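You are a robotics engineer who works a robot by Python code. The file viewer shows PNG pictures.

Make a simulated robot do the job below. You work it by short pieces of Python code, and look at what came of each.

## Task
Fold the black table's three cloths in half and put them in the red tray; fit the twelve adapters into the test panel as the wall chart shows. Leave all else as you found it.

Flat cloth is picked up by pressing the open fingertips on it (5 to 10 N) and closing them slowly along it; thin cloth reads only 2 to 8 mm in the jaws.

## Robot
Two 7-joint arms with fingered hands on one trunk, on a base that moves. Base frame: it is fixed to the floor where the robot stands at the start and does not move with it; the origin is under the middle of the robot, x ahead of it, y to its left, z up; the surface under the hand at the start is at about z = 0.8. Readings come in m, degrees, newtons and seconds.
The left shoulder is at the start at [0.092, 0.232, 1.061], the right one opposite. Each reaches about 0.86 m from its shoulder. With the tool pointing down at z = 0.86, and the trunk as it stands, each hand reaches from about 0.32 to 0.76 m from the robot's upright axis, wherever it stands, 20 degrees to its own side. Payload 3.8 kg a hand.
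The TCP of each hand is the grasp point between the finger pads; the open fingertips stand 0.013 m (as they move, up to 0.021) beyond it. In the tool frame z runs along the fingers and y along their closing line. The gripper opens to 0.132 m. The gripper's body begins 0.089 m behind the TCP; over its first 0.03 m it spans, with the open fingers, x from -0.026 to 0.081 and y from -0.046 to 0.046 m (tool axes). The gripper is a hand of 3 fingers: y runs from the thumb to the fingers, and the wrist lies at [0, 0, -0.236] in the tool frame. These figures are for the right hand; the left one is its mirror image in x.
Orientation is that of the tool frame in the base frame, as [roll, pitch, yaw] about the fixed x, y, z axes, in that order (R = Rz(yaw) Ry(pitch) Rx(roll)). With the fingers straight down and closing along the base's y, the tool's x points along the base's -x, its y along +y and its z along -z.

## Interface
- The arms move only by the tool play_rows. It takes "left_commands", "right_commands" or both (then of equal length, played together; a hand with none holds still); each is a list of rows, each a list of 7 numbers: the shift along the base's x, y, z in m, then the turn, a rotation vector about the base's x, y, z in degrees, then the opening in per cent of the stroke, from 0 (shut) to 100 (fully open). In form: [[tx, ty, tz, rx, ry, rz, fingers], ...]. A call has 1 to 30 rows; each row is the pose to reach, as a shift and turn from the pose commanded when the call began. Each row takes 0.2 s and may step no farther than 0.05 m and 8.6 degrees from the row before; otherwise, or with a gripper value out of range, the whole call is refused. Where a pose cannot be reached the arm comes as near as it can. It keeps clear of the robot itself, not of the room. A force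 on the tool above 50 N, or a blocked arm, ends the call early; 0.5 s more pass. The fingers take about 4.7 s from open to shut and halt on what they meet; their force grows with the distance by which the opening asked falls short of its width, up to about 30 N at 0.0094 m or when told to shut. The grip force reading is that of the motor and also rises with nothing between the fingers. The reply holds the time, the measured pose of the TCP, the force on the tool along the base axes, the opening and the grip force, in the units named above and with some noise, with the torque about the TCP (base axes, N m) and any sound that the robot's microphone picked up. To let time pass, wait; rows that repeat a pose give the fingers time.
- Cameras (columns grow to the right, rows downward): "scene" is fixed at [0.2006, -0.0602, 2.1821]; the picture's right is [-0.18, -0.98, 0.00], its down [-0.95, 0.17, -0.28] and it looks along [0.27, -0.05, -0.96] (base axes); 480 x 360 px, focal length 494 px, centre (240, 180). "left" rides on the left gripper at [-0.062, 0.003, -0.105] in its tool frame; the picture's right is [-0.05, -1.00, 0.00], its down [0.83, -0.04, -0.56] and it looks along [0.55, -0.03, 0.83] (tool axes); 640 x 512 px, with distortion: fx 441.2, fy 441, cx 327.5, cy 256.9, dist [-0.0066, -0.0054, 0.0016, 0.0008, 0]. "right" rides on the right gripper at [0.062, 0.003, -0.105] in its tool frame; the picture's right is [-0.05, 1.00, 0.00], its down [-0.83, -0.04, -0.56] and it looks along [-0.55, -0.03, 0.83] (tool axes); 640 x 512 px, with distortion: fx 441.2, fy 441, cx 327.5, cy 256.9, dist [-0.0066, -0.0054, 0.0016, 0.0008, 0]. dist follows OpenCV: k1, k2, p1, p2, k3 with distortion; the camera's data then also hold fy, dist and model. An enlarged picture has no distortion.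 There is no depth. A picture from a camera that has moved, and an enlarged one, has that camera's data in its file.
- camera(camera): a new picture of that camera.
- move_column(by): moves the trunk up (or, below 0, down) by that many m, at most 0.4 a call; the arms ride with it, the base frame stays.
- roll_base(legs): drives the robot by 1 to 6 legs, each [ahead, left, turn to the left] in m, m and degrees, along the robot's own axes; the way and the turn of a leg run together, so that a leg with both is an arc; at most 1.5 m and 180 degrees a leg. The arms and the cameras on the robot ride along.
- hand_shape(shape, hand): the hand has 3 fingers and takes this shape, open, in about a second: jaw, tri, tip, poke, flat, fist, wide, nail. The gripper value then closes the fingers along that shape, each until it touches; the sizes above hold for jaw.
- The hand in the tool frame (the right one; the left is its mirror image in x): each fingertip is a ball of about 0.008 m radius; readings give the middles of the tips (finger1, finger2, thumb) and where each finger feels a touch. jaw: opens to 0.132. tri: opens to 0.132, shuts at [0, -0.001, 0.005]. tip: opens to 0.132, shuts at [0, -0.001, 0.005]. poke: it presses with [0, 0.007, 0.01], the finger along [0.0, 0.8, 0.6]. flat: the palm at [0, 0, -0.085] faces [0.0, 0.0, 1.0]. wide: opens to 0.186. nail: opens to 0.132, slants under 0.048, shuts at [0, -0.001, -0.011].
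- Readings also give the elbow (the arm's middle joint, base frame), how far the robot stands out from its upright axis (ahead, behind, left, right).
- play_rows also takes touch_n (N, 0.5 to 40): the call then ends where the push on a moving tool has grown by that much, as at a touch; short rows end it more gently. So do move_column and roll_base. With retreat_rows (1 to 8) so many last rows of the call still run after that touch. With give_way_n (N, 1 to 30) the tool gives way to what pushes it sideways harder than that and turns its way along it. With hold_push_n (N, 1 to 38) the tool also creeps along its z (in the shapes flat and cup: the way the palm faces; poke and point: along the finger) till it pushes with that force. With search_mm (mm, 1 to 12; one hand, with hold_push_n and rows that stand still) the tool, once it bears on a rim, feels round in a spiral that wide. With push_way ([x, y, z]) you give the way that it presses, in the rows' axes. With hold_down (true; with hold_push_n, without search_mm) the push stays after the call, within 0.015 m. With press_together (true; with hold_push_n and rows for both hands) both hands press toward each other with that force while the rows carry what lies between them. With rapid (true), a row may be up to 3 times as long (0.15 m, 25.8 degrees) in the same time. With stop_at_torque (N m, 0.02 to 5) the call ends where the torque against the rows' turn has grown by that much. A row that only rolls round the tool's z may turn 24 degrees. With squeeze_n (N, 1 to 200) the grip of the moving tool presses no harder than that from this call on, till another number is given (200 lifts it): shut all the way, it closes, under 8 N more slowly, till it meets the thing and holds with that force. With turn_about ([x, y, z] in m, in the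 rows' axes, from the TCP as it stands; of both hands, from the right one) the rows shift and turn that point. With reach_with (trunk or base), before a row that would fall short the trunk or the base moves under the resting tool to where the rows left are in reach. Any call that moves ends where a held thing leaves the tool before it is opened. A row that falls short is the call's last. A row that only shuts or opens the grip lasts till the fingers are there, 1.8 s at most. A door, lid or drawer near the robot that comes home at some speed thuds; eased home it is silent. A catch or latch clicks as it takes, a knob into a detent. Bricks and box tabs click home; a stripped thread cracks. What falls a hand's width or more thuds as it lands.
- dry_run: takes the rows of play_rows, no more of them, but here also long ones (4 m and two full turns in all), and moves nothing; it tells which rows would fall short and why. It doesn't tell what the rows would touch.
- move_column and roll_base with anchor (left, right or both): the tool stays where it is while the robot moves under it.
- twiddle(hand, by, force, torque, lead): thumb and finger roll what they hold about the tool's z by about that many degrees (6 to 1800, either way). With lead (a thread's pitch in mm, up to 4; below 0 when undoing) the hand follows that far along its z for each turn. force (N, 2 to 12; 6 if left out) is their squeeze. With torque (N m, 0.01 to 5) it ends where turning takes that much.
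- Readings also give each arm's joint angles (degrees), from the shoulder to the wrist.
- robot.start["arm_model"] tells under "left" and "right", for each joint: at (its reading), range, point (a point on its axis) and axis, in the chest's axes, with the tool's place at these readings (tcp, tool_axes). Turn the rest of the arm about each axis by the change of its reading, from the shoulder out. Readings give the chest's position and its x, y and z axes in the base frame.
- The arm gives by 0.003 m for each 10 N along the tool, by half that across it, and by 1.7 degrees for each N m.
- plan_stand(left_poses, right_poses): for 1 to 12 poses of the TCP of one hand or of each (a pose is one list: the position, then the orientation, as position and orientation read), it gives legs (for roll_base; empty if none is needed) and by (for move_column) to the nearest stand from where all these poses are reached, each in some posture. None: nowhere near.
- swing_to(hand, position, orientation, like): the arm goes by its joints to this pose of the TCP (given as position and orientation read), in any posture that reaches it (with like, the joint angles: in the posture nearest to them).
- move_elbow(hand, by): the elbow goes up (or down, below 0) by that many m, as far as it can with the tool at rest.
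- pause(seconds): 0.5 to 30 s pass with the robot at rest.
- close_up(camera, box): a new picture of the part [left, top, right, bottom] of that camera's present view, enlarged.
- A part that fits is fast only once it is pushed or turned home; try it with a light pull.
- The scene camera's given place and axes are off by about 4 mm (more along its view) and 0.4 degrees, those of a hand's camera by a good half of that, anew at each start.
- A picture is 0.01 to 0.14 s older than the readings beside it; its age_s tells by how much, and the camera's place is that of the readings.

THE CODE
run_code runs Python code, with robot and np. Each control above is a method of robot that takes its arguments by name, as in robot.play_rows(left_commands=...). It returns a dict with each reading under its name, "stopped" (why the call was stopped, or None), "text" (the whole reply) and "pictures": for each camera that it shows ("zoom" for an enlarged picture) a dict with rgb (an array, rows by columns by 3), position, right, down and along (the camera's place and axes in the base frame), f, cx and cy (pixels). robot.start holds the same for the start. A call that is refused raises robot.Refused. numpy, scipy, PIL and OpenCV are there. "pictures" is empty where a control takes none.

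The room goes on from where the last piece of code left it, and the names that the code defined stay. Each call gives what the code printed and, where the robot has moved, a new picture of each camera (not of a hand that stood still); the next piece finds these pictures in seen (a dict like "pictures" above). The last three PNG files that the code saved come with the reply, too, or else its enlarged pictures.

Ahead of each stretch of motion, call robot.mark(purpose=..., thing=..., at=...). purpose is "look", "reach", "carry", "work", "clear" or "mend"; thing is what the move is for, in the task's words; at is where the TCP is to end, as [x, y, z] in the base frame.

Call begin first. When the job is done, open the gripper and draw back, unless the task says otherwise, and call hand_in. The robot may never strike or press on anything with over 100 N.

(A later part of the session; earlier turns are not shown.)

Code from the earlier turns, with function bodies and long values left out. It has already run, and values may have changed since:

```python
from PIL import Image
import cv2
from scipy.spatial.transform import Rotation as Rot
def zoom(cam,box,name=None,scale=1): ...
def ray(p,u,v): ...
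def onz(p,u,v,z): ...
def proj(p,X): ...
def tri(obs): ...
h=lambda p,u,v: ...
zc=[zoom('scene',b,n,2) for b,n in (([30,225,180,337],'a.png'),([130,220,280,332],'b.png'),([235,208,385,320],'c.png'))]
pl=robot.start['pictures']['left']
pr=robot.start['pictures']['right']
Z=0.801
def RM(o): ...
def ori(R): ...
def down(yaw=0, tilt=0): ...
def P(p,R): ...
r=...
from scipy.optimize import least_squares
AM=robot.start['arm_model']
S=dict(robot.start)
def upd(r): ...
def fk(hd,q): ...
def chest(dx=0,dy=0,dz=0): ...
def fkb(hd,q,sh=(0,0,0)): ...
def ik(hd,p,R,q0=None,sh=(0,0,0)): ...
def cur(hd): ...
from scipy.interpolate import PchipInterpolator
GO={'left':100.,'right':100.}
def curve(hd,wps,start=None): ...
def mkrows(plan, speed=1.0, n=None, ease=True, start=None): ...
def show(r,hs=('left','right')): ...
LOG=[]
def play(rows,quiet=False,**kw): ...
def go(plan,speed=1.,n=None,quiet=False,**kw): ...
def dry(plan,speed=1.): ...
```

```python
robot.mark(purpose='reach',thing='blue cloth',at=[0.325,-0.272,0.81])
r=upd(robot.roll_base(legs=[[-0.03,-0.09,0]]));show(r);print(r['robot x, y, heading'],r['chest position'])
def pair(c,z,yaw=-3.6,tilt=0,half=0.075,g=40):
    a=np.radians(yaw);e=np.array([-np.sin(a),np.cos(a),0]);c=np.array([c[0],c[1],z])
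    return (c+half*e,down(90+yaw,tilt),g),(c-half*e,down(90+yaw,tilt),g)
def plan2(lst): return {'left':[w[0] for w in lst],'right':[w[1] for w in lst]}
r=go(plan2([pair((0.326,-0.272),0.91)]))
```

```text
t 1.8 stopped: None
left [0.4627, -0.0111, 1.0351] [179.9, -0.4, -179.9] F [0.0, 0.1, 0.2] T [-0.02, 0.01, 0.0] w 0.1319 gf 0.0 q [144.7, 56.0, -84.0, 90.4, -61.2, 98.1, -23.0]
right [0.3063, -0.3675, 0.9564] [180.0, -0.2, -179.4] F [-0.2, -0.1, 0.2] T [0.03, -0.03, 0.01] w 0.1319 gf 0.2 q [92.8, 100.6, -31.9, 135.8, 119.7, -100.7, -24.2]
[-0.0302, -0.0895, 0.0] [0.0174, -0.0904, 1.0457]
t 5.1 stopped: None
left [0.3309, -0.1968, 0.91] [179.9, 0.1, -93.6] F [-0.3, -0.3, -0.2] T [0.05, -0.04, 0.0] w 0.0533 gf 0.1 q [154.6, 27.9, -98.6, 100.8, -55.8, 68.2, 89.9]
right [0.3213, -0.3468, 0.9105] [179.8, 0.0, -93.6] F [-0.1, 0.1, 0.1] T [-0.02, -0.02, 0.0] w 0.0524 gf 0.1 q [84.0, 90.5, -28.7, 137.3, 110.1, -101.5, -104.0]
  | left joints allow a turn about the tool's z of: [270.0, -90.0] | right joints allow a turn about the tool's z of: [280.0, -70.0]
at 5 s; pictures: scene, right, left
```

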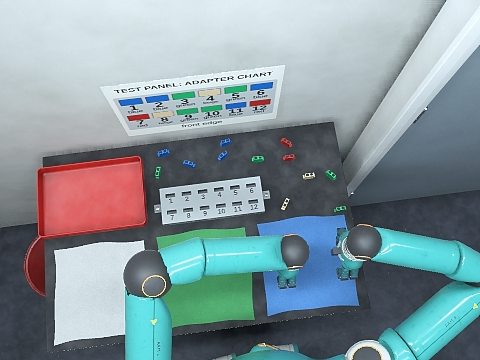

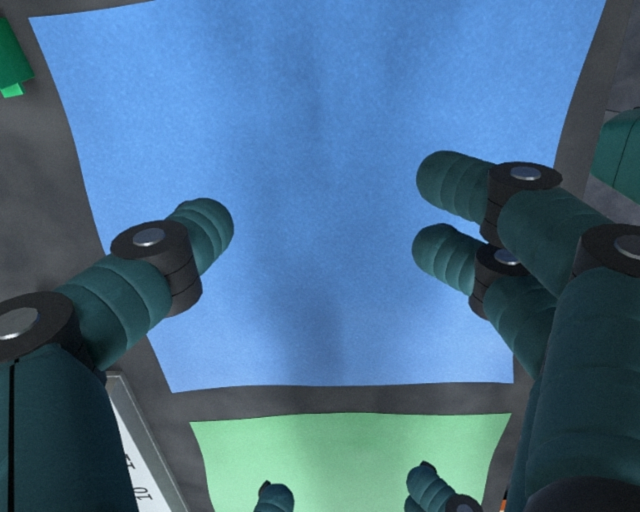

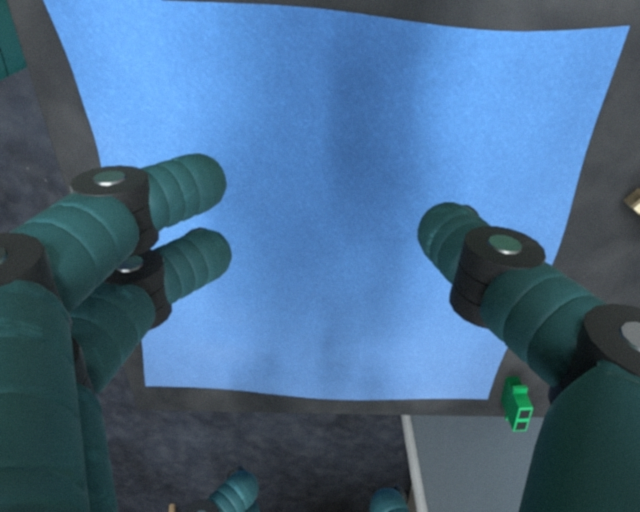

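```python
V1=dict(seen)
print(S['left_fingertips'],S['right_fingertips'])
pl,pr=seen['left'],seen['right']
print('blue R',[onz(pr,*uv,Z)[:2] for uv in [(29,18),(172,392),(513,382)]])
print('blue L',[onz(pl,*uv,Z)[:2] for uv in [(629,26),(488,399),(145,386)]])
print(tri([(pr,29,18),(pl,488,399)]),tri([(pr,172,392),(pl,629,26)]))
print('edges R',[onz(pr,*uv,Z)[:2] for uv in [(68,120),(90,205),(586,60),(566,130)]])
print('edges L',[onz(pl,*uv,Z)[:2] for uv in [(68,60),(92,130),(597,120),(571,210),(142,345),(503,350)]])
print('bin',[onz(seen['scene'],24,268,z) for z in (0,.3,.5)],[onz(seen['scene'],45,297,z) for z in (0,.3,.5)])
SZ={}
for i,b in enumerate([[145,130,225,190],[210,125,290,185],[270,125,350,185],[270,160,350,220],[150,172,230,232],[200,165,280,225]]):
    SZ[i]=zoom('scene',b)
zt=zoom('scene',[20,140,170,252],'a.png',2)
zw=zoom('scene',[15,225,175,345],'b.png',2)
Image.fromarray(np.vstack([np.hstack([SZ[i]['rgb'] for i in (0,1,2)]),np.hstack([SZ[i]['rgb'] for i in (4,5,3)])])).save('c.png')
```

```text
[[-0.0123, 0.034, 0.0055], [0.0122, 0.0358, 0.0051], [0.0, -0.0353, 0.0039]] [[0.0119, 0.0338, 0.0045], [-0.0118, 0.0342, 0.0057], [0.0, -0.0347, 0.0043]]
blue R [array([ 0.4445, -0.4047]), array([ 0.4578, -0.1617]), array([ 0.2108, -0.1433])]
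blue L [array([ 0.4608, -0.1584]), array([ 0.4459, -0.4051]), array([ 0.195 , -0.3885])]
(array([ 0.4453, -0.4047,  0.801 ]), [0.0006065591284278269, 0.000606559128427736]) (array([ 0.4607, -0.1585,  0.7988]), [0.0012015882770255856, 0.0012015882770255234])
edges R [array([ 0.4467, -0.3605]), array([ 0.4548, -0.3152]), array([ 0.2027, -0.3592]), array([ 0.206 , -0.3273])]
edges L [array([ 0.2126, -0.1694]), array([ 0.2139, -0.2014]), array([ 0.4599, -0.1993]), array([ 0.4615, -0.2483]), array([ 0.203 , -0.3475]), array([ 0.4465, -0.3545])]
bin [array([0.5945, 0.8281, 0.    ]), array([0.5403, 0.706 , 0.3   ]), array([0.5042, 0.6245, 0.5   ])] [array([ 0.4544,  0.7461, -0.    ]), array([0.4195, 0.6353, 0.3   ]), array([0.3963, 0.5614, 0.5   ])]
at 5 s; pictures: a.png, b.png, c.png
```

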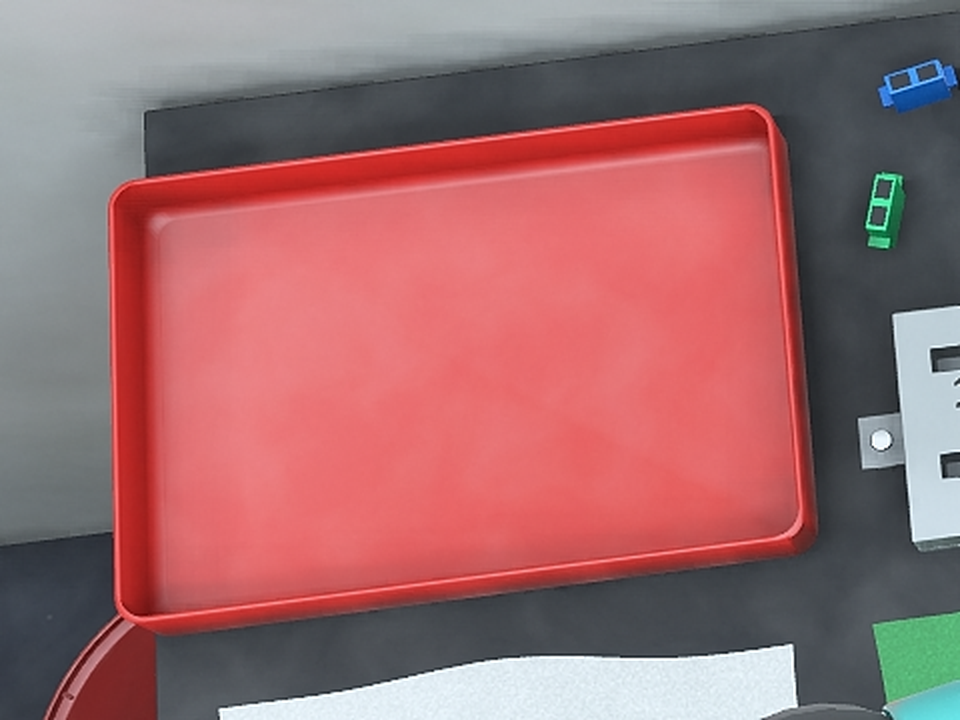

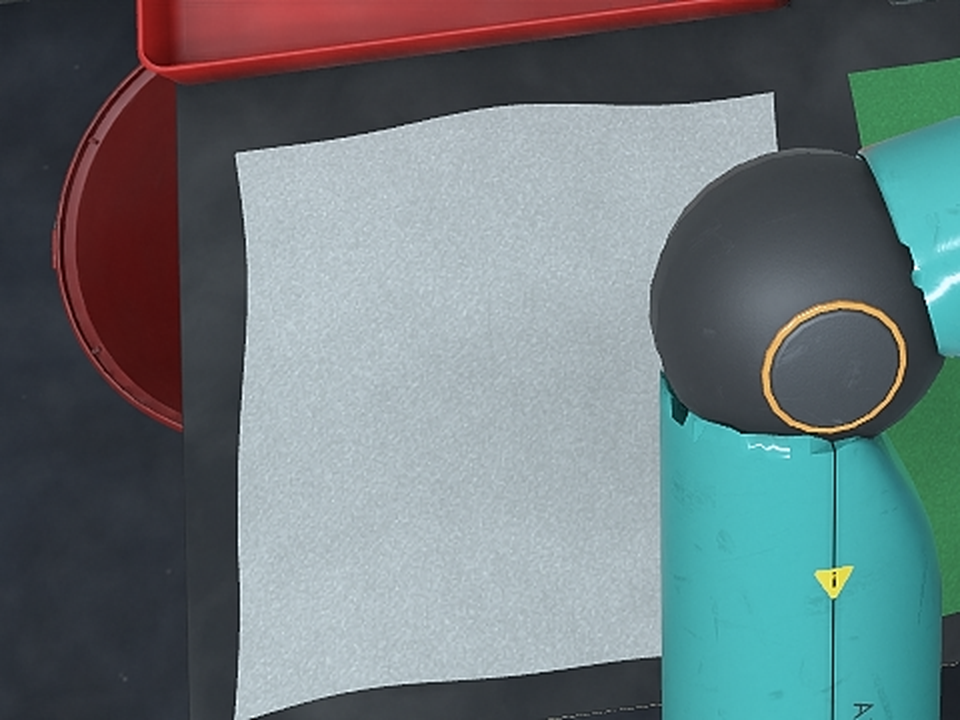

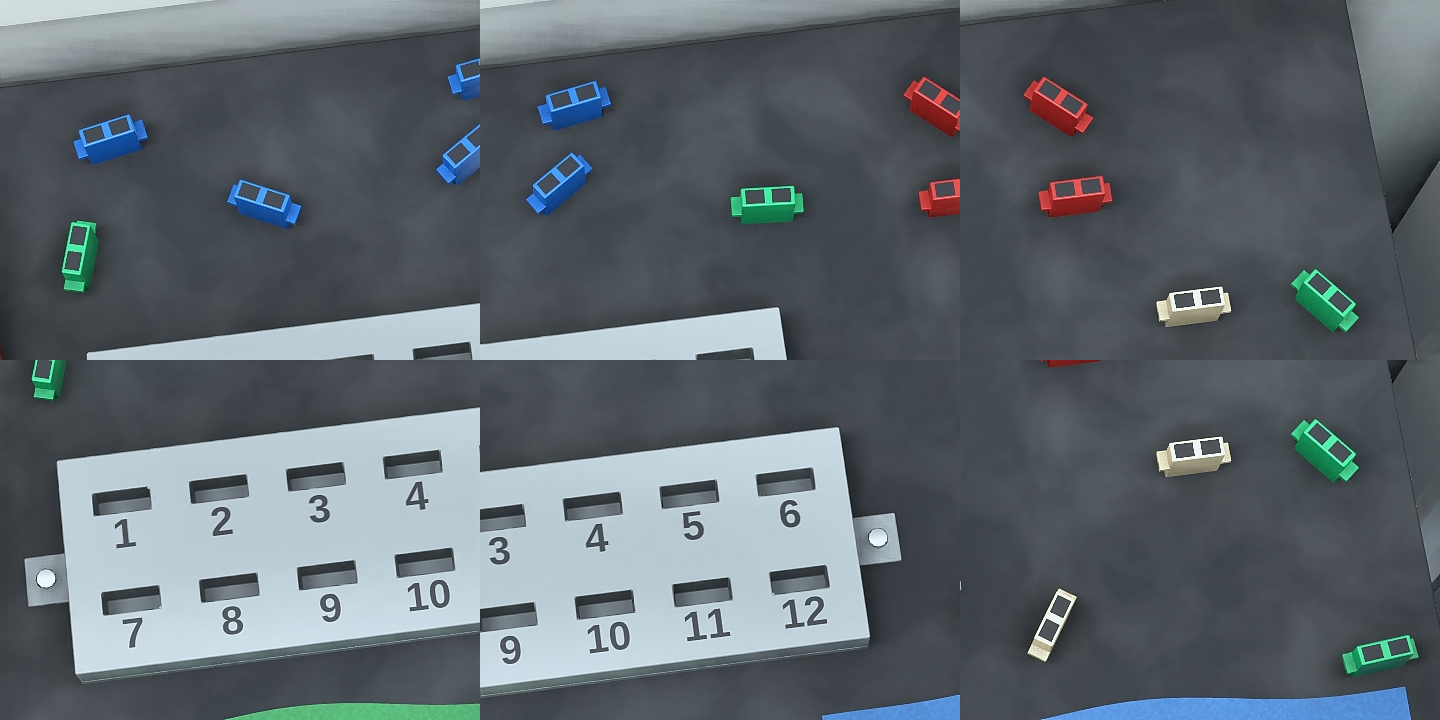

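```python
def still(hs,gs): return {hd+'_commands':[[0,0,0,0,0,0,float(g)] for g in gs] for hd in hs}
robot.mark(purpose='reach',thing='blue cloth',at=[0.3295,-0.2737,0.815])
r=go(plan2([pair((0.3295,-0.2737),0.819,yaw=-4.0)]),speed=0.6)
robot.mark(purpose='work',thing='blue cloth',at=[0.3295,-0.2737,0.812])
r=play(still(('left','right'),[40]*6+list(np.linspace(37,0,14))+[0,0]),hold_push_n=7)
print(r['text'])
```

```text
t 6.6 stopped: None
left [0.3343, -0.1987, 0.8183] [179.9, 0.1, -93.7] F [-0.2, -0.1, -0.1] T [0.03, -0.02, 0.01] w 0.0533 gf 0.0 q [147.7, 22.4, -104.9, 101.9, -64.7, 59.1, 94.2]
right [0.3239, -0.3479, 0.8182] [-179.9, 0.1, -93.6] F [-0.1, 0.1, 0.0] T [-0.01, -0.01, 0.0] w 0.0524 gf 0.1 q [70.8, 88.6, -34.7, 140.6, 93.2, -92.0, -105.1]
  | left joints allow a turn about the tool's z of: [270.0, -100.0] | right joints allow a turn about the tool's z of: [270.0, -60.0]
t 10.4 stopped: stopped in row 12 (left hand): the held thing left the tool; the commanded pose is now the measured one
left [0.3341, -0.1985, 0.8118] [179.9, -0.2, -94.0] F [0.0, -0.1, -0.3] T [0.01, -0.01, 0.01] w 0.0237 gf 11.7 q [147.1, 22.2, -105.3, 102.2, -65.7, 58.2, 94.4]
right [0.3229, -0.3487, 0.8141] [179.7, 0.1, -94.0] F [0.0, 0.1, -0.1] T [-0.01, 0.0, 0.0] w 0.0241 gf 15.4 q [70.1, 88.5, -34.9, 140.4, 92.9, -91.7, -105.0]
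  | left joints allow a turn about the tool's z of: [270.0, -100.0] | right joints allow a turn about the tool's z of: [270.0, -60.0] | stopped in row 12 (left hand): the held thing left the tool; the commanded pose is now the measured one
time_s: 10.4
left_position: [0.3341, -0.1985, 0.8118]
left_orientation: [179.9, -0.2, -94.0]
left_ft_force: [0.0, -0.1, -0.3]
left_mean force: [-0.71, 0.62, 5.79]
left_torque: [0.01, -0.01, 0.01]
left_gripper_width: 0.0237
left_gripper_force: 11.7
left_shape: jaw
left_fingertips: [[-0.012, 0.0167, 0.0036], [0.0121, 0.0171, 0.0039], [0.0, -0.0139, 0.0005]]
left_joint angles: [147.1, 22.2, -105.3, 102.2, -65.7, 58.2, 94.4]
left_elbow: [0.3472, 0.0631, 1.1939]
right_position: [0.3229, -0.3487, 0.8141]
right_orientation: [179.7, 0.1, -94.0]
right_ft_force: [0.0, 0.1, -0.1]
right_mean force: [-1.57, -0.25, 6.03]
right_torque: [-0.01, 0.0, 0.0]
right_gripper_width: 0.0241
right_gripper_force: 15.4
right_shape: jaw
right_fingertips: [[0.0124, 0.0145, 0.002], [-0.0112, 0.0142, 0.0019], [-0.0003, -0.0103, -0.0006]]
right_joint angles: [70.1, 88.5, -34.9, 140.4, 92.9, -91.7, -105.0]
right_elbow: [0.199, -0.621, 1.0399]
left joints allow a turn about the tool's z of: [270.0, -100.0]
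right joints allow a turn about the tool's z of: [270.0, -60.0]
trunk travel left (down, up): [-0.346, 0.136]
robot x, y, heading: [-0.0301, -0.0898, 0.0]
stands out: [0.45, 0.28, 0.3, 0.59]
chest position: [0.0181, -0.0903, 1.0447]
chest axes: [[0.871, 0.0017, -0.4913], [-0.002, 1.0, 0.0], [0.4913, 0.001, 0.871]]
stopped in row 12 (left hand): the held thing left the tool; the commanded pose is now the measured one
at 11 s; pictures: scene, right, left
```

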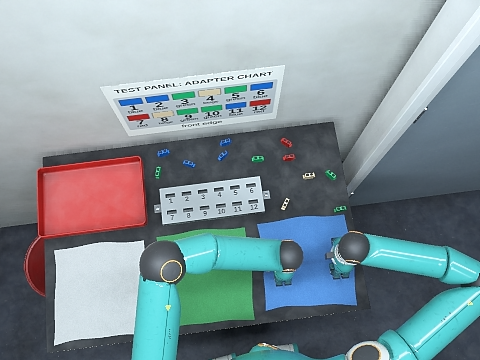

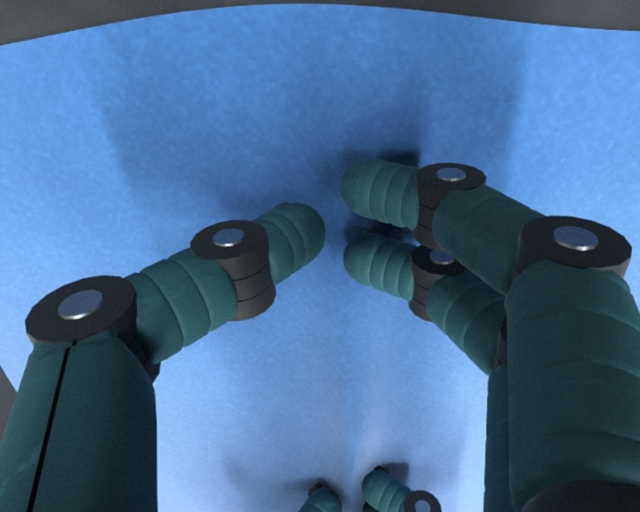

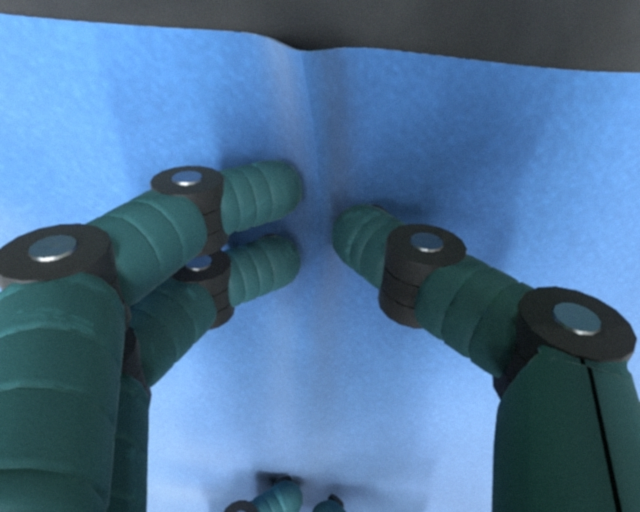

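```python
zoom('left',[160,20,480,276],'a.png');zoom('right',[170,100,490,356],'b.png');zoom('right',[270,420,410,512],'c.png')
r=robot.camera(camera='left');print(r.keys());print(r['text'])
```

```text
dict_keys(['stopped', 'text', 'taken', 'pictures'])
taken
at 11 s; pictures: a.png, b.png, c.png
```

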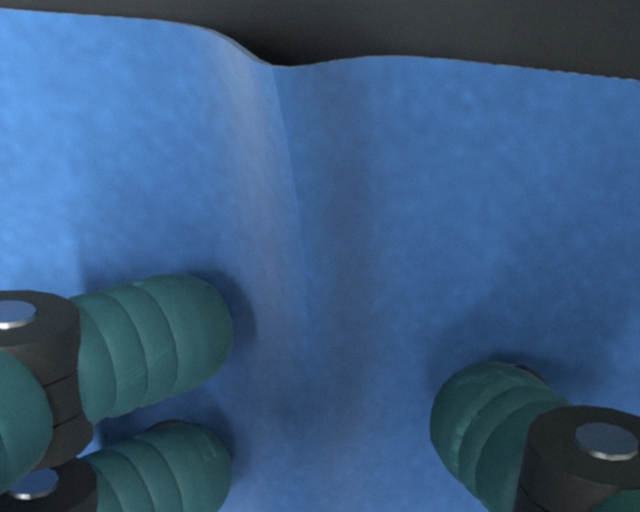

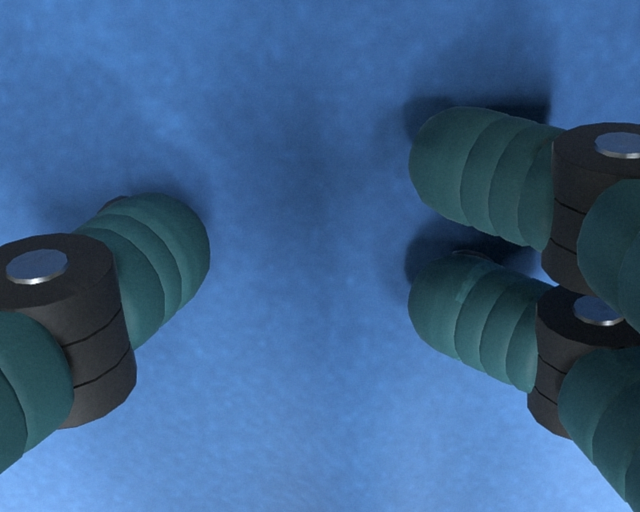

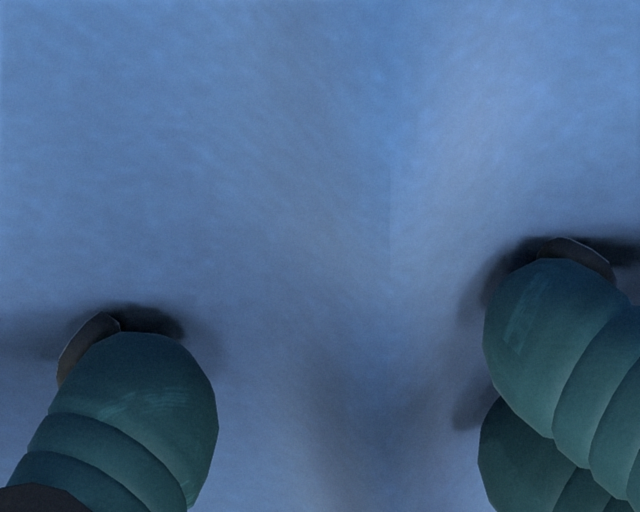

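```python
robot.mark(purpose='mend',thing='blue cloth',at=[0.3295,-0.2737,0.812])
rows={hd+'_commands':[[0,0,0.006,0,0,0,35],[0,0,0.008,0,0,0,45]]+[[0,0,0.008,0,0,0,55]]*1+[[0,0,0.004,0,0,0,55]] for hd in('left','right')}
r=play(rows)
print(S['left_fingertips'],S['right_fingertips'])
robot.mark(purpose='work',thing='blue cloth',at=[0.3295,-0.2737,0.812])
r=play(still(('left','right'),[55]*6+list(np.linspace(52,34,7))),hold_push_n=9)
print(r['text'])
```

```text
t 12.6 stopped: None
left [0.3341, -0.1986, 0.8153] [179.9, -0.1, -94.0] F [-0.1, -0.1, 0.4] T [0.01, 0.0, 0.01] w 0.0715 gf 0.1 q [147.3, 22.4, -105.0, 102.2, -65.4, 58.6, 94.4]
right [0.323, -0.3489, 0.8179] [179.7, 0.1, -94.1] F [0.0, 0.1, 0.0] T [-0.02, 0.0, 0.0] w 0.0713 gf 0.0 q [70.5, 88.7, -34.5, 140.4, 93.6, -92.1, -104.9]
  | left joints allow a turn about the tool's z of: [270.0, -100.0] | right joints allow a turn about the tool's z of: [270.0, -60.0]
[[-0.0121, 0.0445, 0.0052], [0.0119, 0.0442, 0.0048], [0.0002, -0.0447, 0.0037]] [[0.0124, 0.044, 0.005], [-0.0122, 0.0448, 0.0047], [0.0002, -0.0451, 0.0036]]
t 16.6 stopped: stopped in row 11 (left hand): the held thing left the tool; the commanded pose is now the measured one
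left [0.3329, -0.1993, 0.8125] [179.2, -0.2, -94.0] F [1.2, 0.4, 3.3] T [0.02, 0.12, -0.01] w 0.0512 gf 0.0 q [146.6, 22.3, -104.8, 101.7, -65.1, 58.8, 93.8]
right [0.3202, -0.3486, 0.8128] [179.1, 0.0, -94.0] F [-3.3, -0.1, 6.1] T [-0.01, 0.12, 0.02] w 0.0265 gf 7.5 q [69.8, 88.4, -35.0, 140.4, 93.1, -91.8, -105.1]
  | left joints allow a turn about the tool's z of: [270.0, -100.0] | right joints allow a turn about the tool's z of: [270.0, -60.0] | stopped in row 11 (left hand): the held thing left the tool; the commanded pose is now the measured one
time_s: 16.6
left_position: [0.3329, -0.1993, 0.8125]
left_orientation: [179.2, -0.2, -94.0]
left_ft_force: [1.2, 0.4, 3.3]
left_mean force: [-1.49, 1.02, 8.02]
left_torque: [0.02, 0.12, -0.01]
left_gripper_width: 0.0512
left_gripper_force: 0.0
left_shape: jaw
left_fingertips: [[-0.0129, 0.0338, 0.0052], [0.0119, 0.0329, 0.005], [0.0005, -0.0344, 0.0045]]
left_joint angles: [146.6, 22.3, -104.8, 101.7, -65.1, 58.8, 93.8]
left_elbow: [0.3478, 0.0639, 1.191]
right_position: [0.3202, -0.3486, 0.8128]
right_orientation: [179.1, 0.0, -94.0]
right_ft_force: [-3.3, -0.1, 6.1]
right_mean force: [-2.23, -0.26, 7.51]
right_torque: [-0.01, 0.12, 0.02]
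right_gripper_width: 0.0265
right_gripper_force: 7.5
right_shape: jaw
right_fingertips: [[0.0123, 0.0205, 0.0034], [-0.0109, 0.0204, 0.0035], [-0.0002, -0.0159, 0.0018]]
right_joint angles: [69.8, 88.4, -35.0, 140.4, 93.1, -91.8, -105.1]
right_elbow: [0.199, -0.6211, 1.0388]
left joints allow a turn about the tool's z of: [270.0, -100.0]
right joints allow a turn about the tool's z of: [270.0, -60.0]
trunk travel left (down, up): [-0.346, 0.136]
robot x, y, heading: [-0.0302, -0.0898, 0.0]
stands out: [0.45, 0.28, 0.3, 0.59]
chest position: [0.0174, -0.0901, 1.0449]
chest axes: [[0.8714, 0.0016, -0.4906], [-0.0019, 1.0, -0.0003], [0.4906, 0.0012, 0.8714]]
stopped in row 11 (left hand): the held thing left the tool; the commanded pose is now the measured one
at 17 s; pictures: scene, right, left
```

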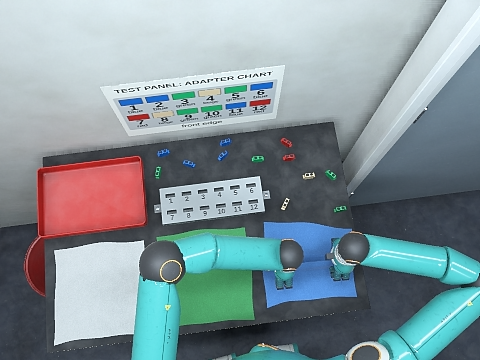

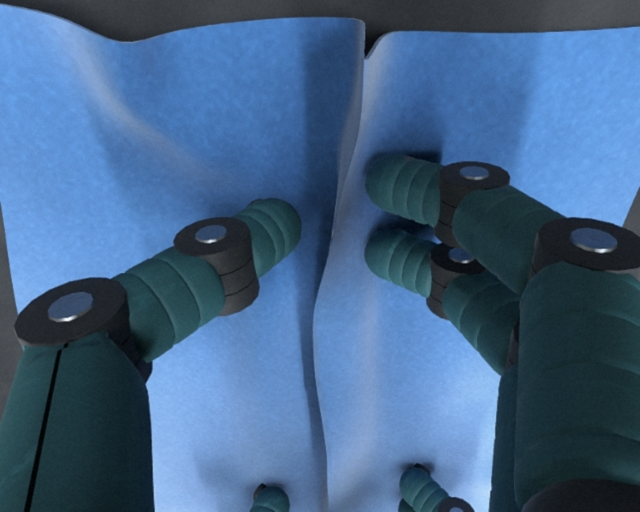

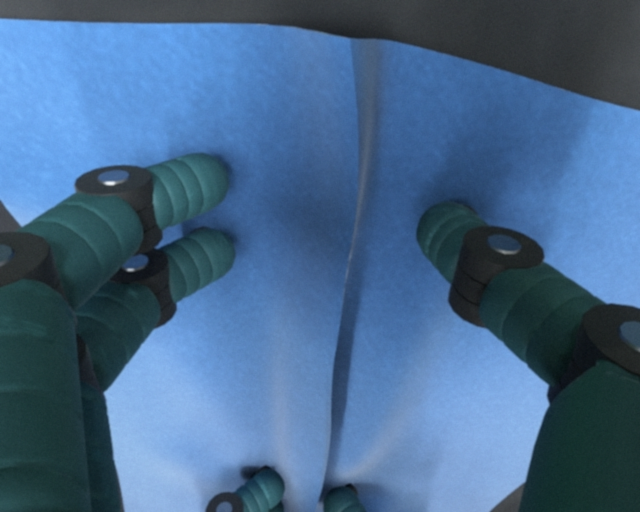

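```python
gl=[38.5]*3+list(np.linspace(34,0,9));gr=[19]*3+list(np.linspace(17,0,9))
rows={'left_commands':[[0,0,0,0,0,0,float(g)] for g in gl],'right_commands':[[0,0,0,0,0,0,float(g)] for g in gr]}
r=play(rows,hold_push_n=8,squeeze_n=12)
print(S['left_fingertips'],S['right_fingertips'])
```

```text
t 21.4 stopped: None
left [0.329, -0.1994, 0.8105] [179.0, -0.2, -94.0] F [-3.7, -0.6, 6.3] T [0.1, 0.16, 0.05] w 0.0127 gf 11.8 q [146.5, 22.0, -104.8, 102.0, -65.1, 58.5, 94.2]
right [0.3193, -0.3478, 0.8121] [179.3, 0.1, -94.0] F [-4.4, 1.1, 9.6] T [-0.01, 0.11, -0.01] w 0.0067 gf 11.8 q [69.7, 88.3, -35.0, 140.5, 92.9, -91.7, -104.9]
  | left joints allow a turn about the tool's z of: [270.0, -100.0] | right joints allow a turn about the tool's z of: [270.0, -60.0]
[[-0.0121, 0.0178, 0.004], [0.0124, 0.0106, 0.003], [0.0004, -0.0041, -0.0001]] [[0.012, 0.009, 0.0032], [-0.0116, 0.0102, 0.0032], [0.0001, -0.0051, 0.0005]]
at 22 s; pictures: scene, right, left
```

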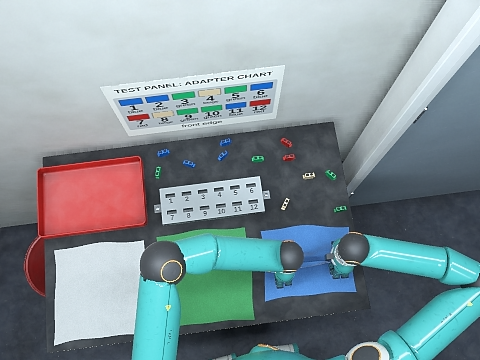

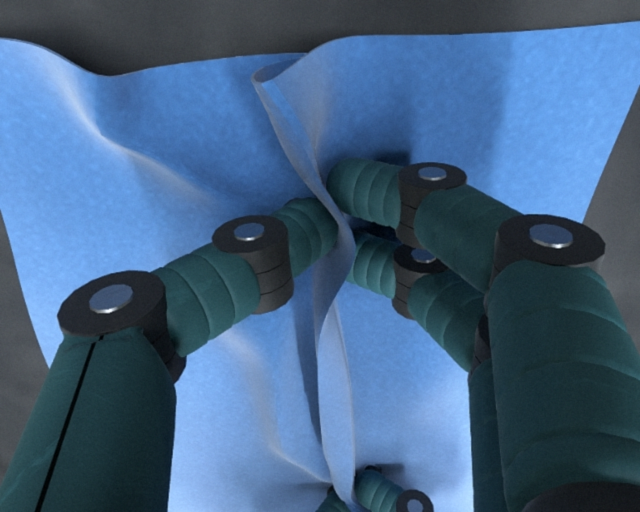

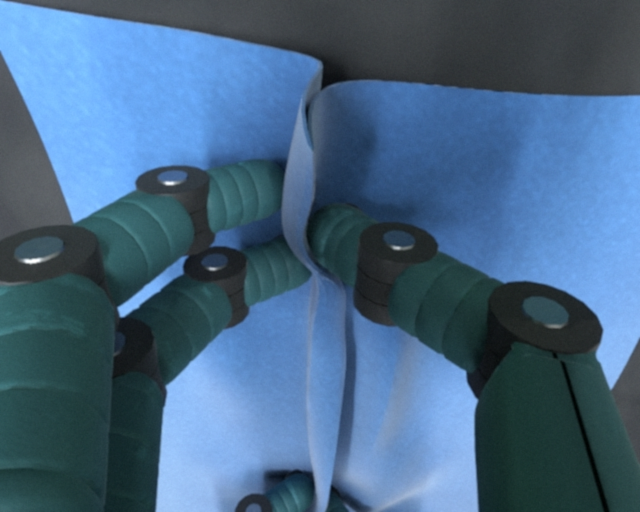

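```python
z=zoom('scene',[245,210,375,308],'a.png',2)
def outline(p,mask,z):
    cs,_=cv2.findContours(mask.astype(np.uint8),cv2.RETR_EXTERNAL,cv2.CHAIN_APPROX_NONE)
    return [np.array([onz(p,u,v,z) for u,v in c[:,0]]) for c in cs if cv2.contourArea(c)>100]
def cmask(rgb,col):
    hsv=cv2.cvtColor(rgb,cv2.COLOR_RGB2HSV);H,Sa,V=[hsv[...,i].astype(int) for i in range(3)]
    m={'blue':(H>102)&(H<116)&(Sa>80)&(V>100),'green':(H>55)&(H<78)&(Sa>70)&(V>70),'white':(Sa<40)&(V>145)}[col]
    return cv2.morphologyEx(m.astype(np.uint8),cv2.MORPH_OPEN,np.ones((3,3)))
def edges(p,col,z,ys):
    pts=np.vstack(outline(p,cmask(p['rgb'],col),z))
    for y in ys:
        s=pts[abs(pts[:,1]-y)<0.003]
        if len(s): print(round(y,3),s[:,0].min().round(4),s[:,0].max().round(4),'mid',((s[:,0].min()+s[:,0].max())/2).round(4))
    print('y range',pts[:,1].min(),pts[:,1].max())
edges(z,'blue',Z,[-.16,-.2,-.27,-.35,-.38])
```

```text
-0.16 0.247 0.4358 mid 0.3414
-0.2 0.2466 0.434 mid 0.3403
-0.27 0.2392 0.4333 mid 0.3363
-0.35 0.2323 0.416 mid 0.3242
-0.38 0.227 0.4083 mid 0.3176
y range -0.40887565698085265 -0.1366939143517142
at 22 s; pictures: a.png
```

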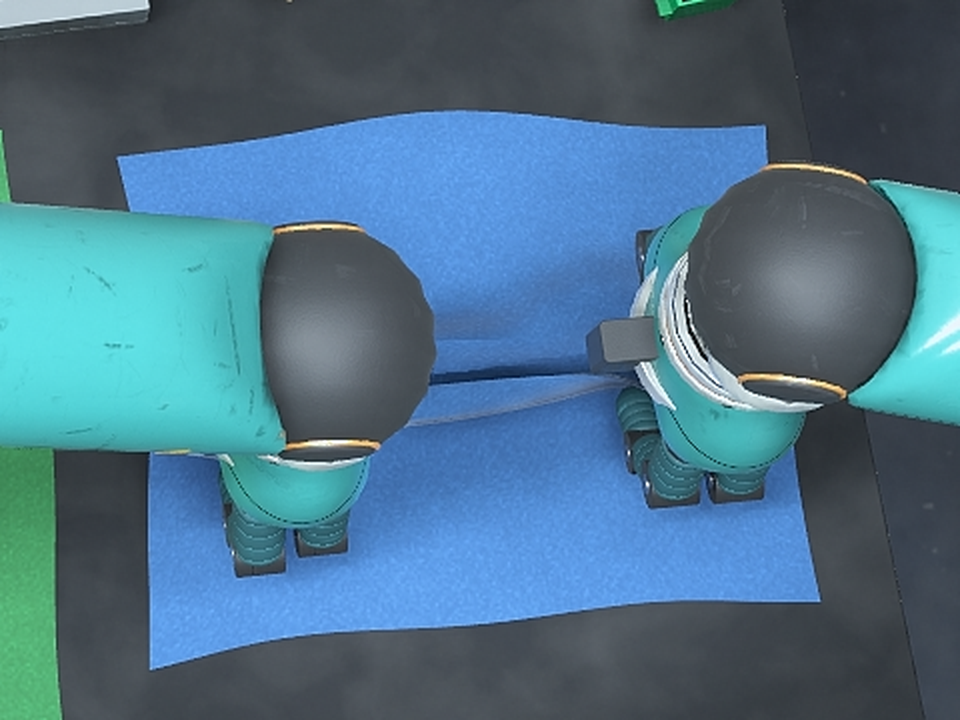

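```python
robot.mark(purpose='mend',thing='blue cloth',at=[0.3295,-0.2737,0.818])
gs=np.linspace(12,56,10)
rows={hd+'_commands':[[0.003*min(1,(i+1)/3),0,0,0,2.5*min(1,(i+1)/3),0,float(g)] for i,g in enumerate(gs)] for hd in('left','right')}
r=play(rows,hold_push_n=5)
print(S['left_fingertips'],S['right_fingertips'],r.get('left_mean force'),r.get('right_mean force'))
z=zoom('scene',[245,210,375,330],'a.png',2)
edges(z,'blue',Z,[-.16,-.2,-.27,-.35,-.38])
```

```text
t 26.9 stopped: None
left [0.3343, -0.1997, 0.8132] [177.3, -0.7, -94.1] F [-3.0, -1.0, 5.3] T [0.03, -0.23, -0.04] w 0.0724 gf 0.1 q [145.2, 22.9, -104.0, 100.3, -63.6, 59.7, 91.3]
right [0.3233, -0.348, 0.8147] [177.3, 0.0, -94.0] F [-3.2, 0.2, 5.1] T [-0.04, -0.22, -0.01] w 0.0759 gf 0.0 q [70.9, 87.0, -35.4, 138.1, 94.8, -93.5, -106.1]
  | left_touch: [-, -, [-0.0045, -0.0499, 0.013]] | right_touch: [-, -, [-0.0025, -0.0532, 0.0129]] | left joints allow a turn about the tool's z of: [270.0, -110.0] | right joints allow a turn about the tool's z of: [270.0, -60.0]
[[-0.0116, 0.0453, 0.0054], [0.0116, 0.0441, 0.0046], [-0.0005, -0.0445, 0.0036]] [[0.012, 0.0446, 0.0049], [-0.0125, 0.0448, 0.005], [0.0002, -0.048, 0.0043]] [-0.8, -0.28, 5.36] [-1.3, 0.07, 5.98]
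-0.16 0.2473 0.3341 mid 0.2907
-0.2 0.2464 0.4467 mid 0.3466
-0.27 0.2378 0.4418 mid 0.3398
-0.35 0.2305 0.4227 mid 0.3266
-0.38 0.2252 0.4144 mid 0.3198
y range -0.4086106595442061 -0.13646646350653882
at 27 s; pictures: scene, right, left, a.png
```

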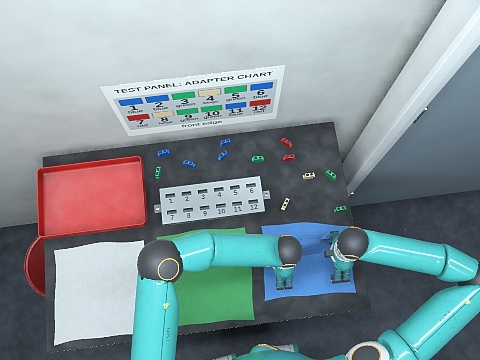

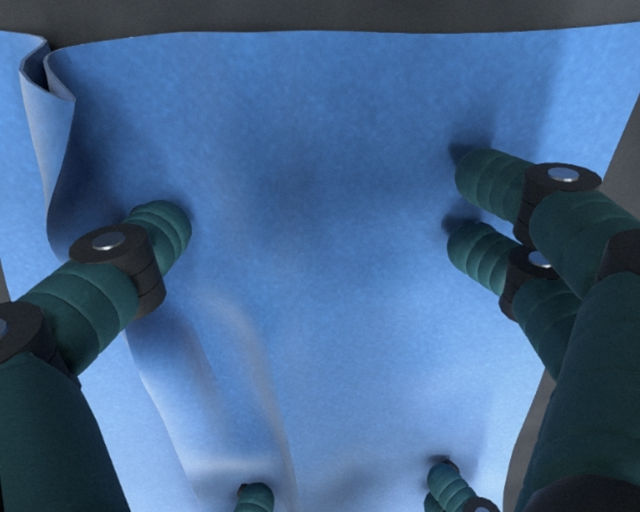

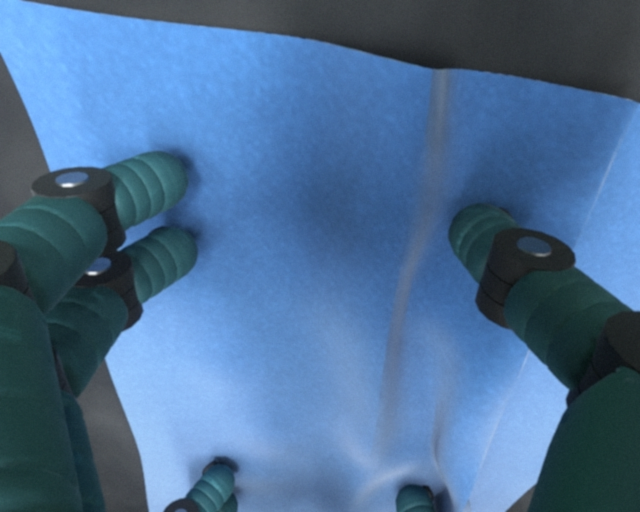

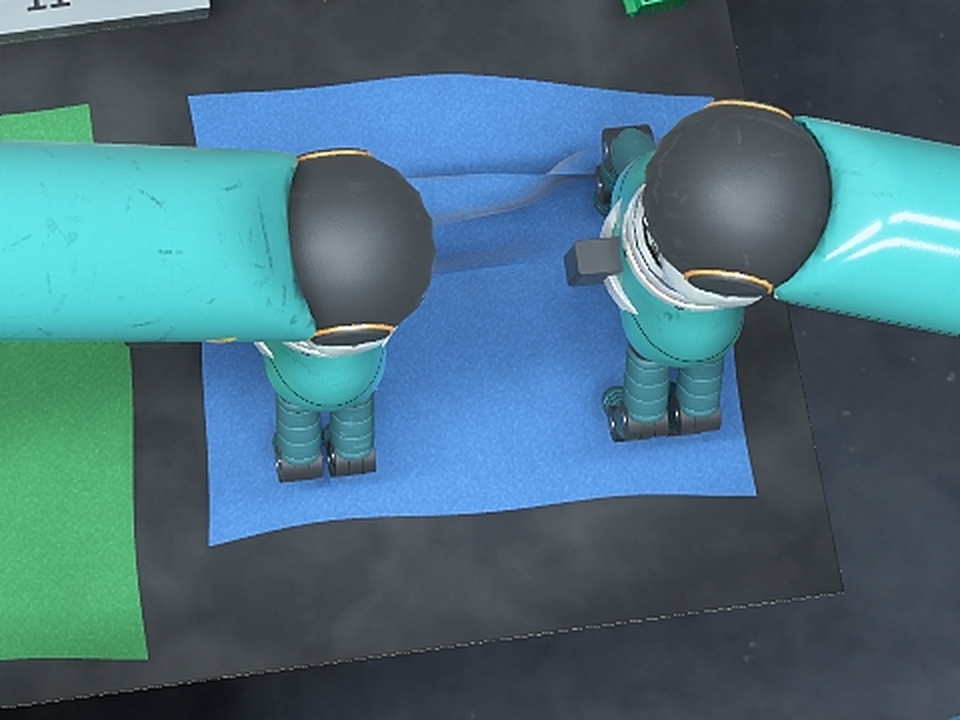

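```python
print('table edge',onz(*h(z,842,592),0.8),onz(*h(z,0,708),0.8))
robot.mark(purpose='mend',thing='blue cloth',at=[0.254,-0.2737,0.815])
pL,_=cur('left');pR,_=cur('right')
Rr=down(86,3)
r=go({'left':[(pL+[-.004,0,.008],down(86,0),56),([pL[0]-.013,pL[1],.817],Rr,56)],'right':[(pR+[-.004,0,.008],down(86,0),56),([pR[0]-.013,pR[1],.8185],Rr,56)]},n=4)
r=play(still(('left','right'),[56]*5),hold_push_n=4)
```

```text
table edge [ 0.176  -0.4138  0.8   ] [ 0.1934 -0.0315  0.8   ]
t 28.5 stopped: None
left [0.3227, -0.1992, 0.8146] [-177.9, 0.3, -93.9] F [0.2, -0.5, 1.1] T [0.04, 0.08, 0.02] w 0.0741 gf 0.2 q [149.2, 21.2, -105.3, 105.0, -67.6, 57.3, 99.1]
right [0.3117, -0.3495, 0.8173] [-177.5, 0.3, -94.2] F [0.0, 0.1, -0.1] T [-0.01, 0.0, 0.0] w 0.0756 gf 0.1 q [52.0, 68.4, -7.2, 143.9, 86.2, -115.0, -103.2]
  | left joints allow a turn about the tool's z of: [270.0, -90.0] | right joints allow a turn about the tool's z of: [270.0, -70.0]
t 30.0 stopped: None
left [0.3228, -0.1992, 0.8146] [-177.7, 0.3, -93.9] F [0.6, -0.3, 2.7] T [0.07, 0.14, 0.01] w 0.0741 gf 0.1 q [149.3, 21.2, -105.4, 105.1, -67.8, 57.1, 99.4]
right [0.3121, -0.3492, 0.8164] [-177.7, 0.2, -94.2] F [0.5, 0.1, 4.2] T [0.0, 0.17, -0.01] w 0.075 gf 0.3 q [52.1, 68.4, -7.6, 143.6, 86.1, -114.9, -103.3]
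  | left joints allow a turn about the tool's z of: [270.0, -90.0] | right joints allow a turn about the tool's z of: [270.0, -70.0]
at 30 s; pictures: scene, right, left
```

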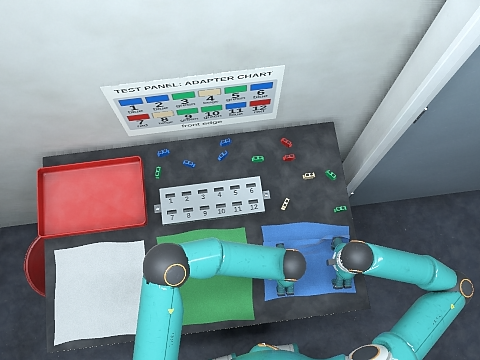

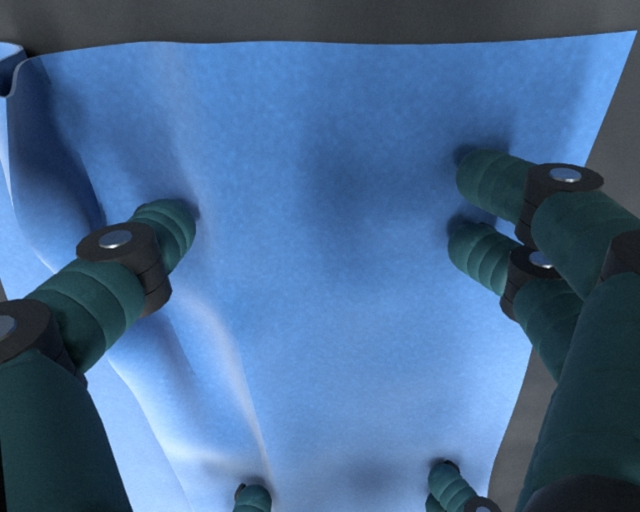

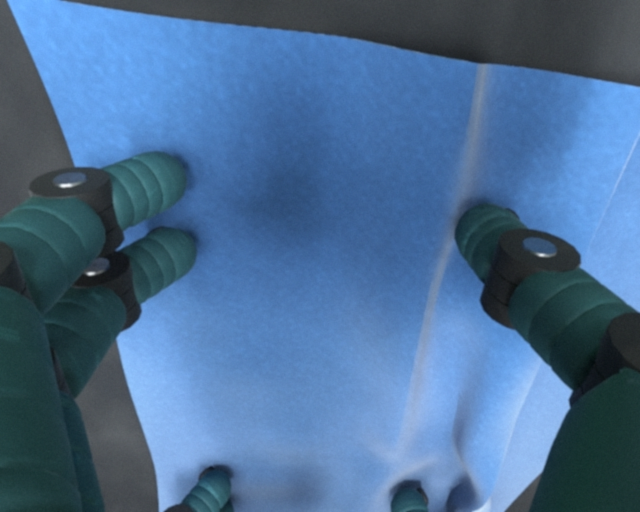

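```python
r=upd(robot.roll_base(legs=[[-0.06,0,0]]));show(r);print(r['robot x, y, heading'])
z=zoom('scene',[245,210,385,330],'a.png',2)
edges(z,'blue',Z,[-.16,-.2,-.27,-.35,-.38])
```

```text
t 31.5 stopped: None
left [0.2612, -0.1995, 0.8147] [-177.7, 0.2, -93.8] F [-1.1, -0.9, 2.7] T [0.03, 0.15, 0.04] w 0.0769 gf 0.0 q [149.4, 21.2, -105.4, 105.2, -67.8, 57.0, 99.5]
right [0.251, -0.3494, 0.8161] [-177.8, 0.2, -94.0] F [-2.3, -0.2, 3.1] T [0.0, 0.18, 0.01] w 0.0785 gf 0.1 q [52.0, 68.4, -7.6, 143.6, 86.2, -115.0, -103.4]
[-0.0866, -0.09, 0.3]
-0.16 0.1872 0.4346 mid 0.3109
-0.2 0.3282 0.433 mid 0.3806
-0.27 0.1815 0.434 mid 0.3077
-0.35 0.2669 0.4188 mid 0.3428
-0.38 0.1699 0.4125 mid 0.2912
y range -0.4069778963991253 -0.13846587231402235
at 32 s; pictures: scene, right, left, a.png
```

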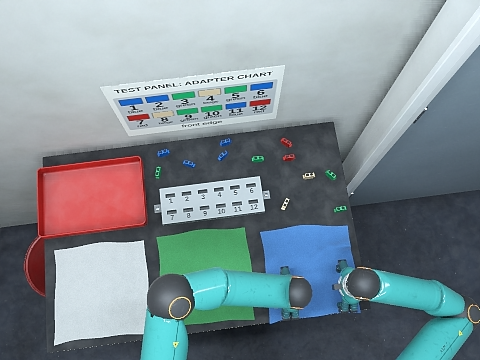

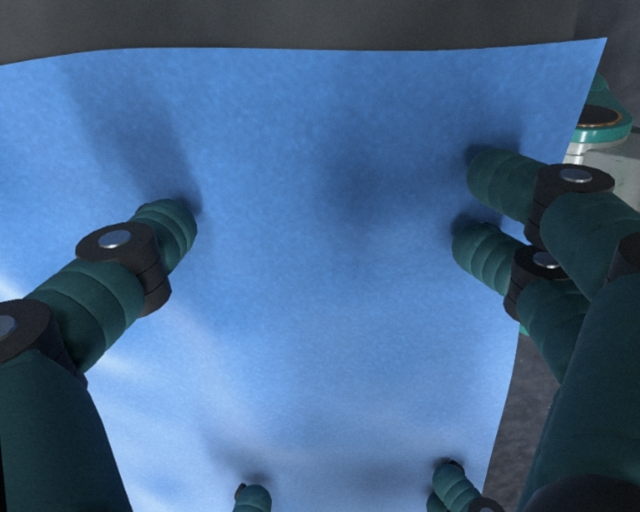

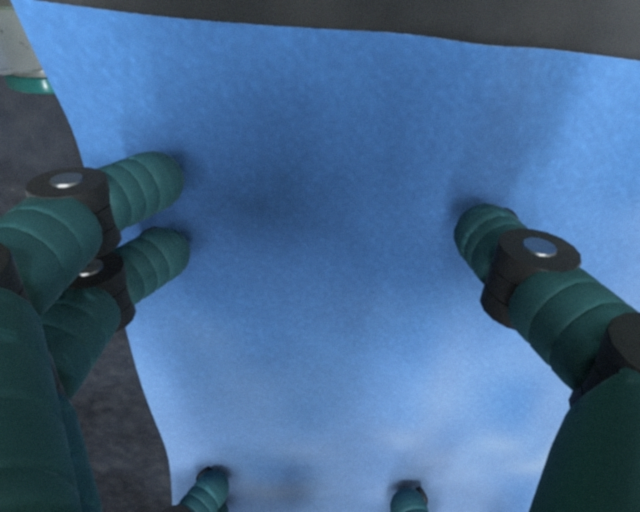

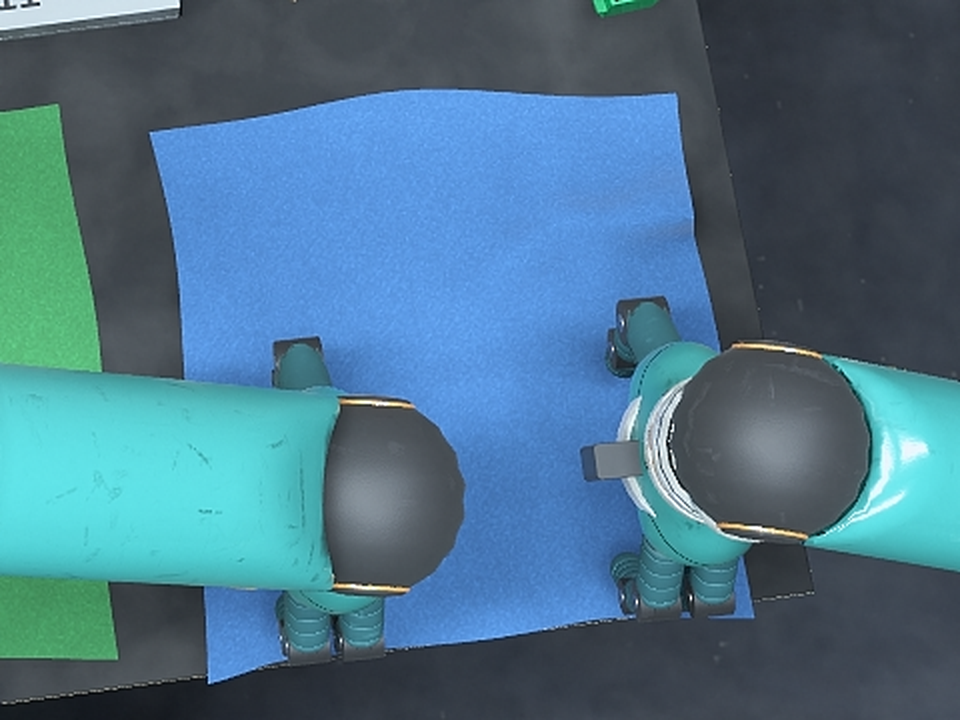

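```python
pl,pr=seen['left'],seen['right']
print([onz(pl,*uv,Z)[:2] for uv in [(60,100),(82,165),(130,340)]],[onz(pr,*uv,Z)[:2] for uv in [(590,90),(568,160),(515,350)]])
robot.mark(purpose='reach',thing='blue cloth',at=[0.3075,-0.273,0.813])
Rp=down(85.5,-1.6)
L=np.array([.3135,-.1985,0]);R_=np.array([.3015,-.348,0])
r=go({'left':[(np.r_[.275,L[1],.828],down(85.5,0),46),(L+[-.003,0,.826],Rp,46),(L+[0,0,.8145],Rp,46)],'right':[(np.r_[.265,R_[1],.829],down(85.5,0),46),(R_+[-.003,0,.827],Rp,46),(R_+[0,0,.816],Rp,46)]},n=7)
robot.mark(purpose='work',thing='blue cloth',at=[0.3075,-0.273,0.812])
r=play(still(('left','right'),[46]*5),hold_push_n=9,squeeze_n=5)
def cop(hd):
    F=np.array(S[hd+'_ft_force']);T=np.array(S[hd+'_torque']);return round((-T[1]-0.013*F[0])/F[2],4),round((T[0]-0.013*F[1])/F[2],4)
print(cop('left'),cop('right'))
```

```text
[array([ 0.1926, -0.1658]), array([ 0.1927, -0.1835]), array([ 0.1886, -0.2501])] [array([ 0.1811, -0.3758]), array([ 0.1834, -0.3571]), array([ 0.1898, -0.2828])]
t 33.5 stopped: None
left [0.3141, -0.1992, 0.8138] [178.5, -0.1, -94.5] F [0.0, -0.1, 0.1] T [0.02, 0.01, 0.01] w 0.0609 gf 0.0 q [143.5, 22.9, -104.6, 93.9, -63.6, 62.5, 85.2]
right [0.3019, -0.3482, 0.8163] [178.4, -0.1, -94.5] F [0.0, 0.1, 0.0] T [-0.01, 0.01, 0.0] w 0.0603 gf 0.0 q [66.0, 76.1, -25.5, 130.9, 89.4, -104.7, -108.8]
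  | left joints allow a turn about the tool's z of: [260.0, -120.0] | right joints allow a turn about the tool's z of: [280.0, -60.0]
t 35.0 stopped: None
left [0.3143, -0.1984, 0.812] [179.0, -0.1, -94.4] F [0.2, 0.6, 8.4] T [0.05, -0.02, 0.05] w 0.0606 gf 0.1 q [143.4, 22.9, -104.9, 94.2, -64.3, 62.0, 85.7]
right [0.3022, -0.3482, 0.8142] [179.4, -0.1, -94.6] F [-0.7, -1.5, 11.1] T [-0.02, -0.24, -0.05] w 0.0601 gf 0.0 q [65.4, 76.2, -25.4, 131.4, 88.2, -104.0, -108.7]
  | left joints allow a turn about the tool's z of: [260.0, -120.0] | right joints allow a turn about the tool's z of: [280.0, -60.0]
(np.float64(0.0021), np.float64(0.005)) (np.float64(0.0224), np.float64(-0.0))
at 35 s; pictures: scene, right, left
```

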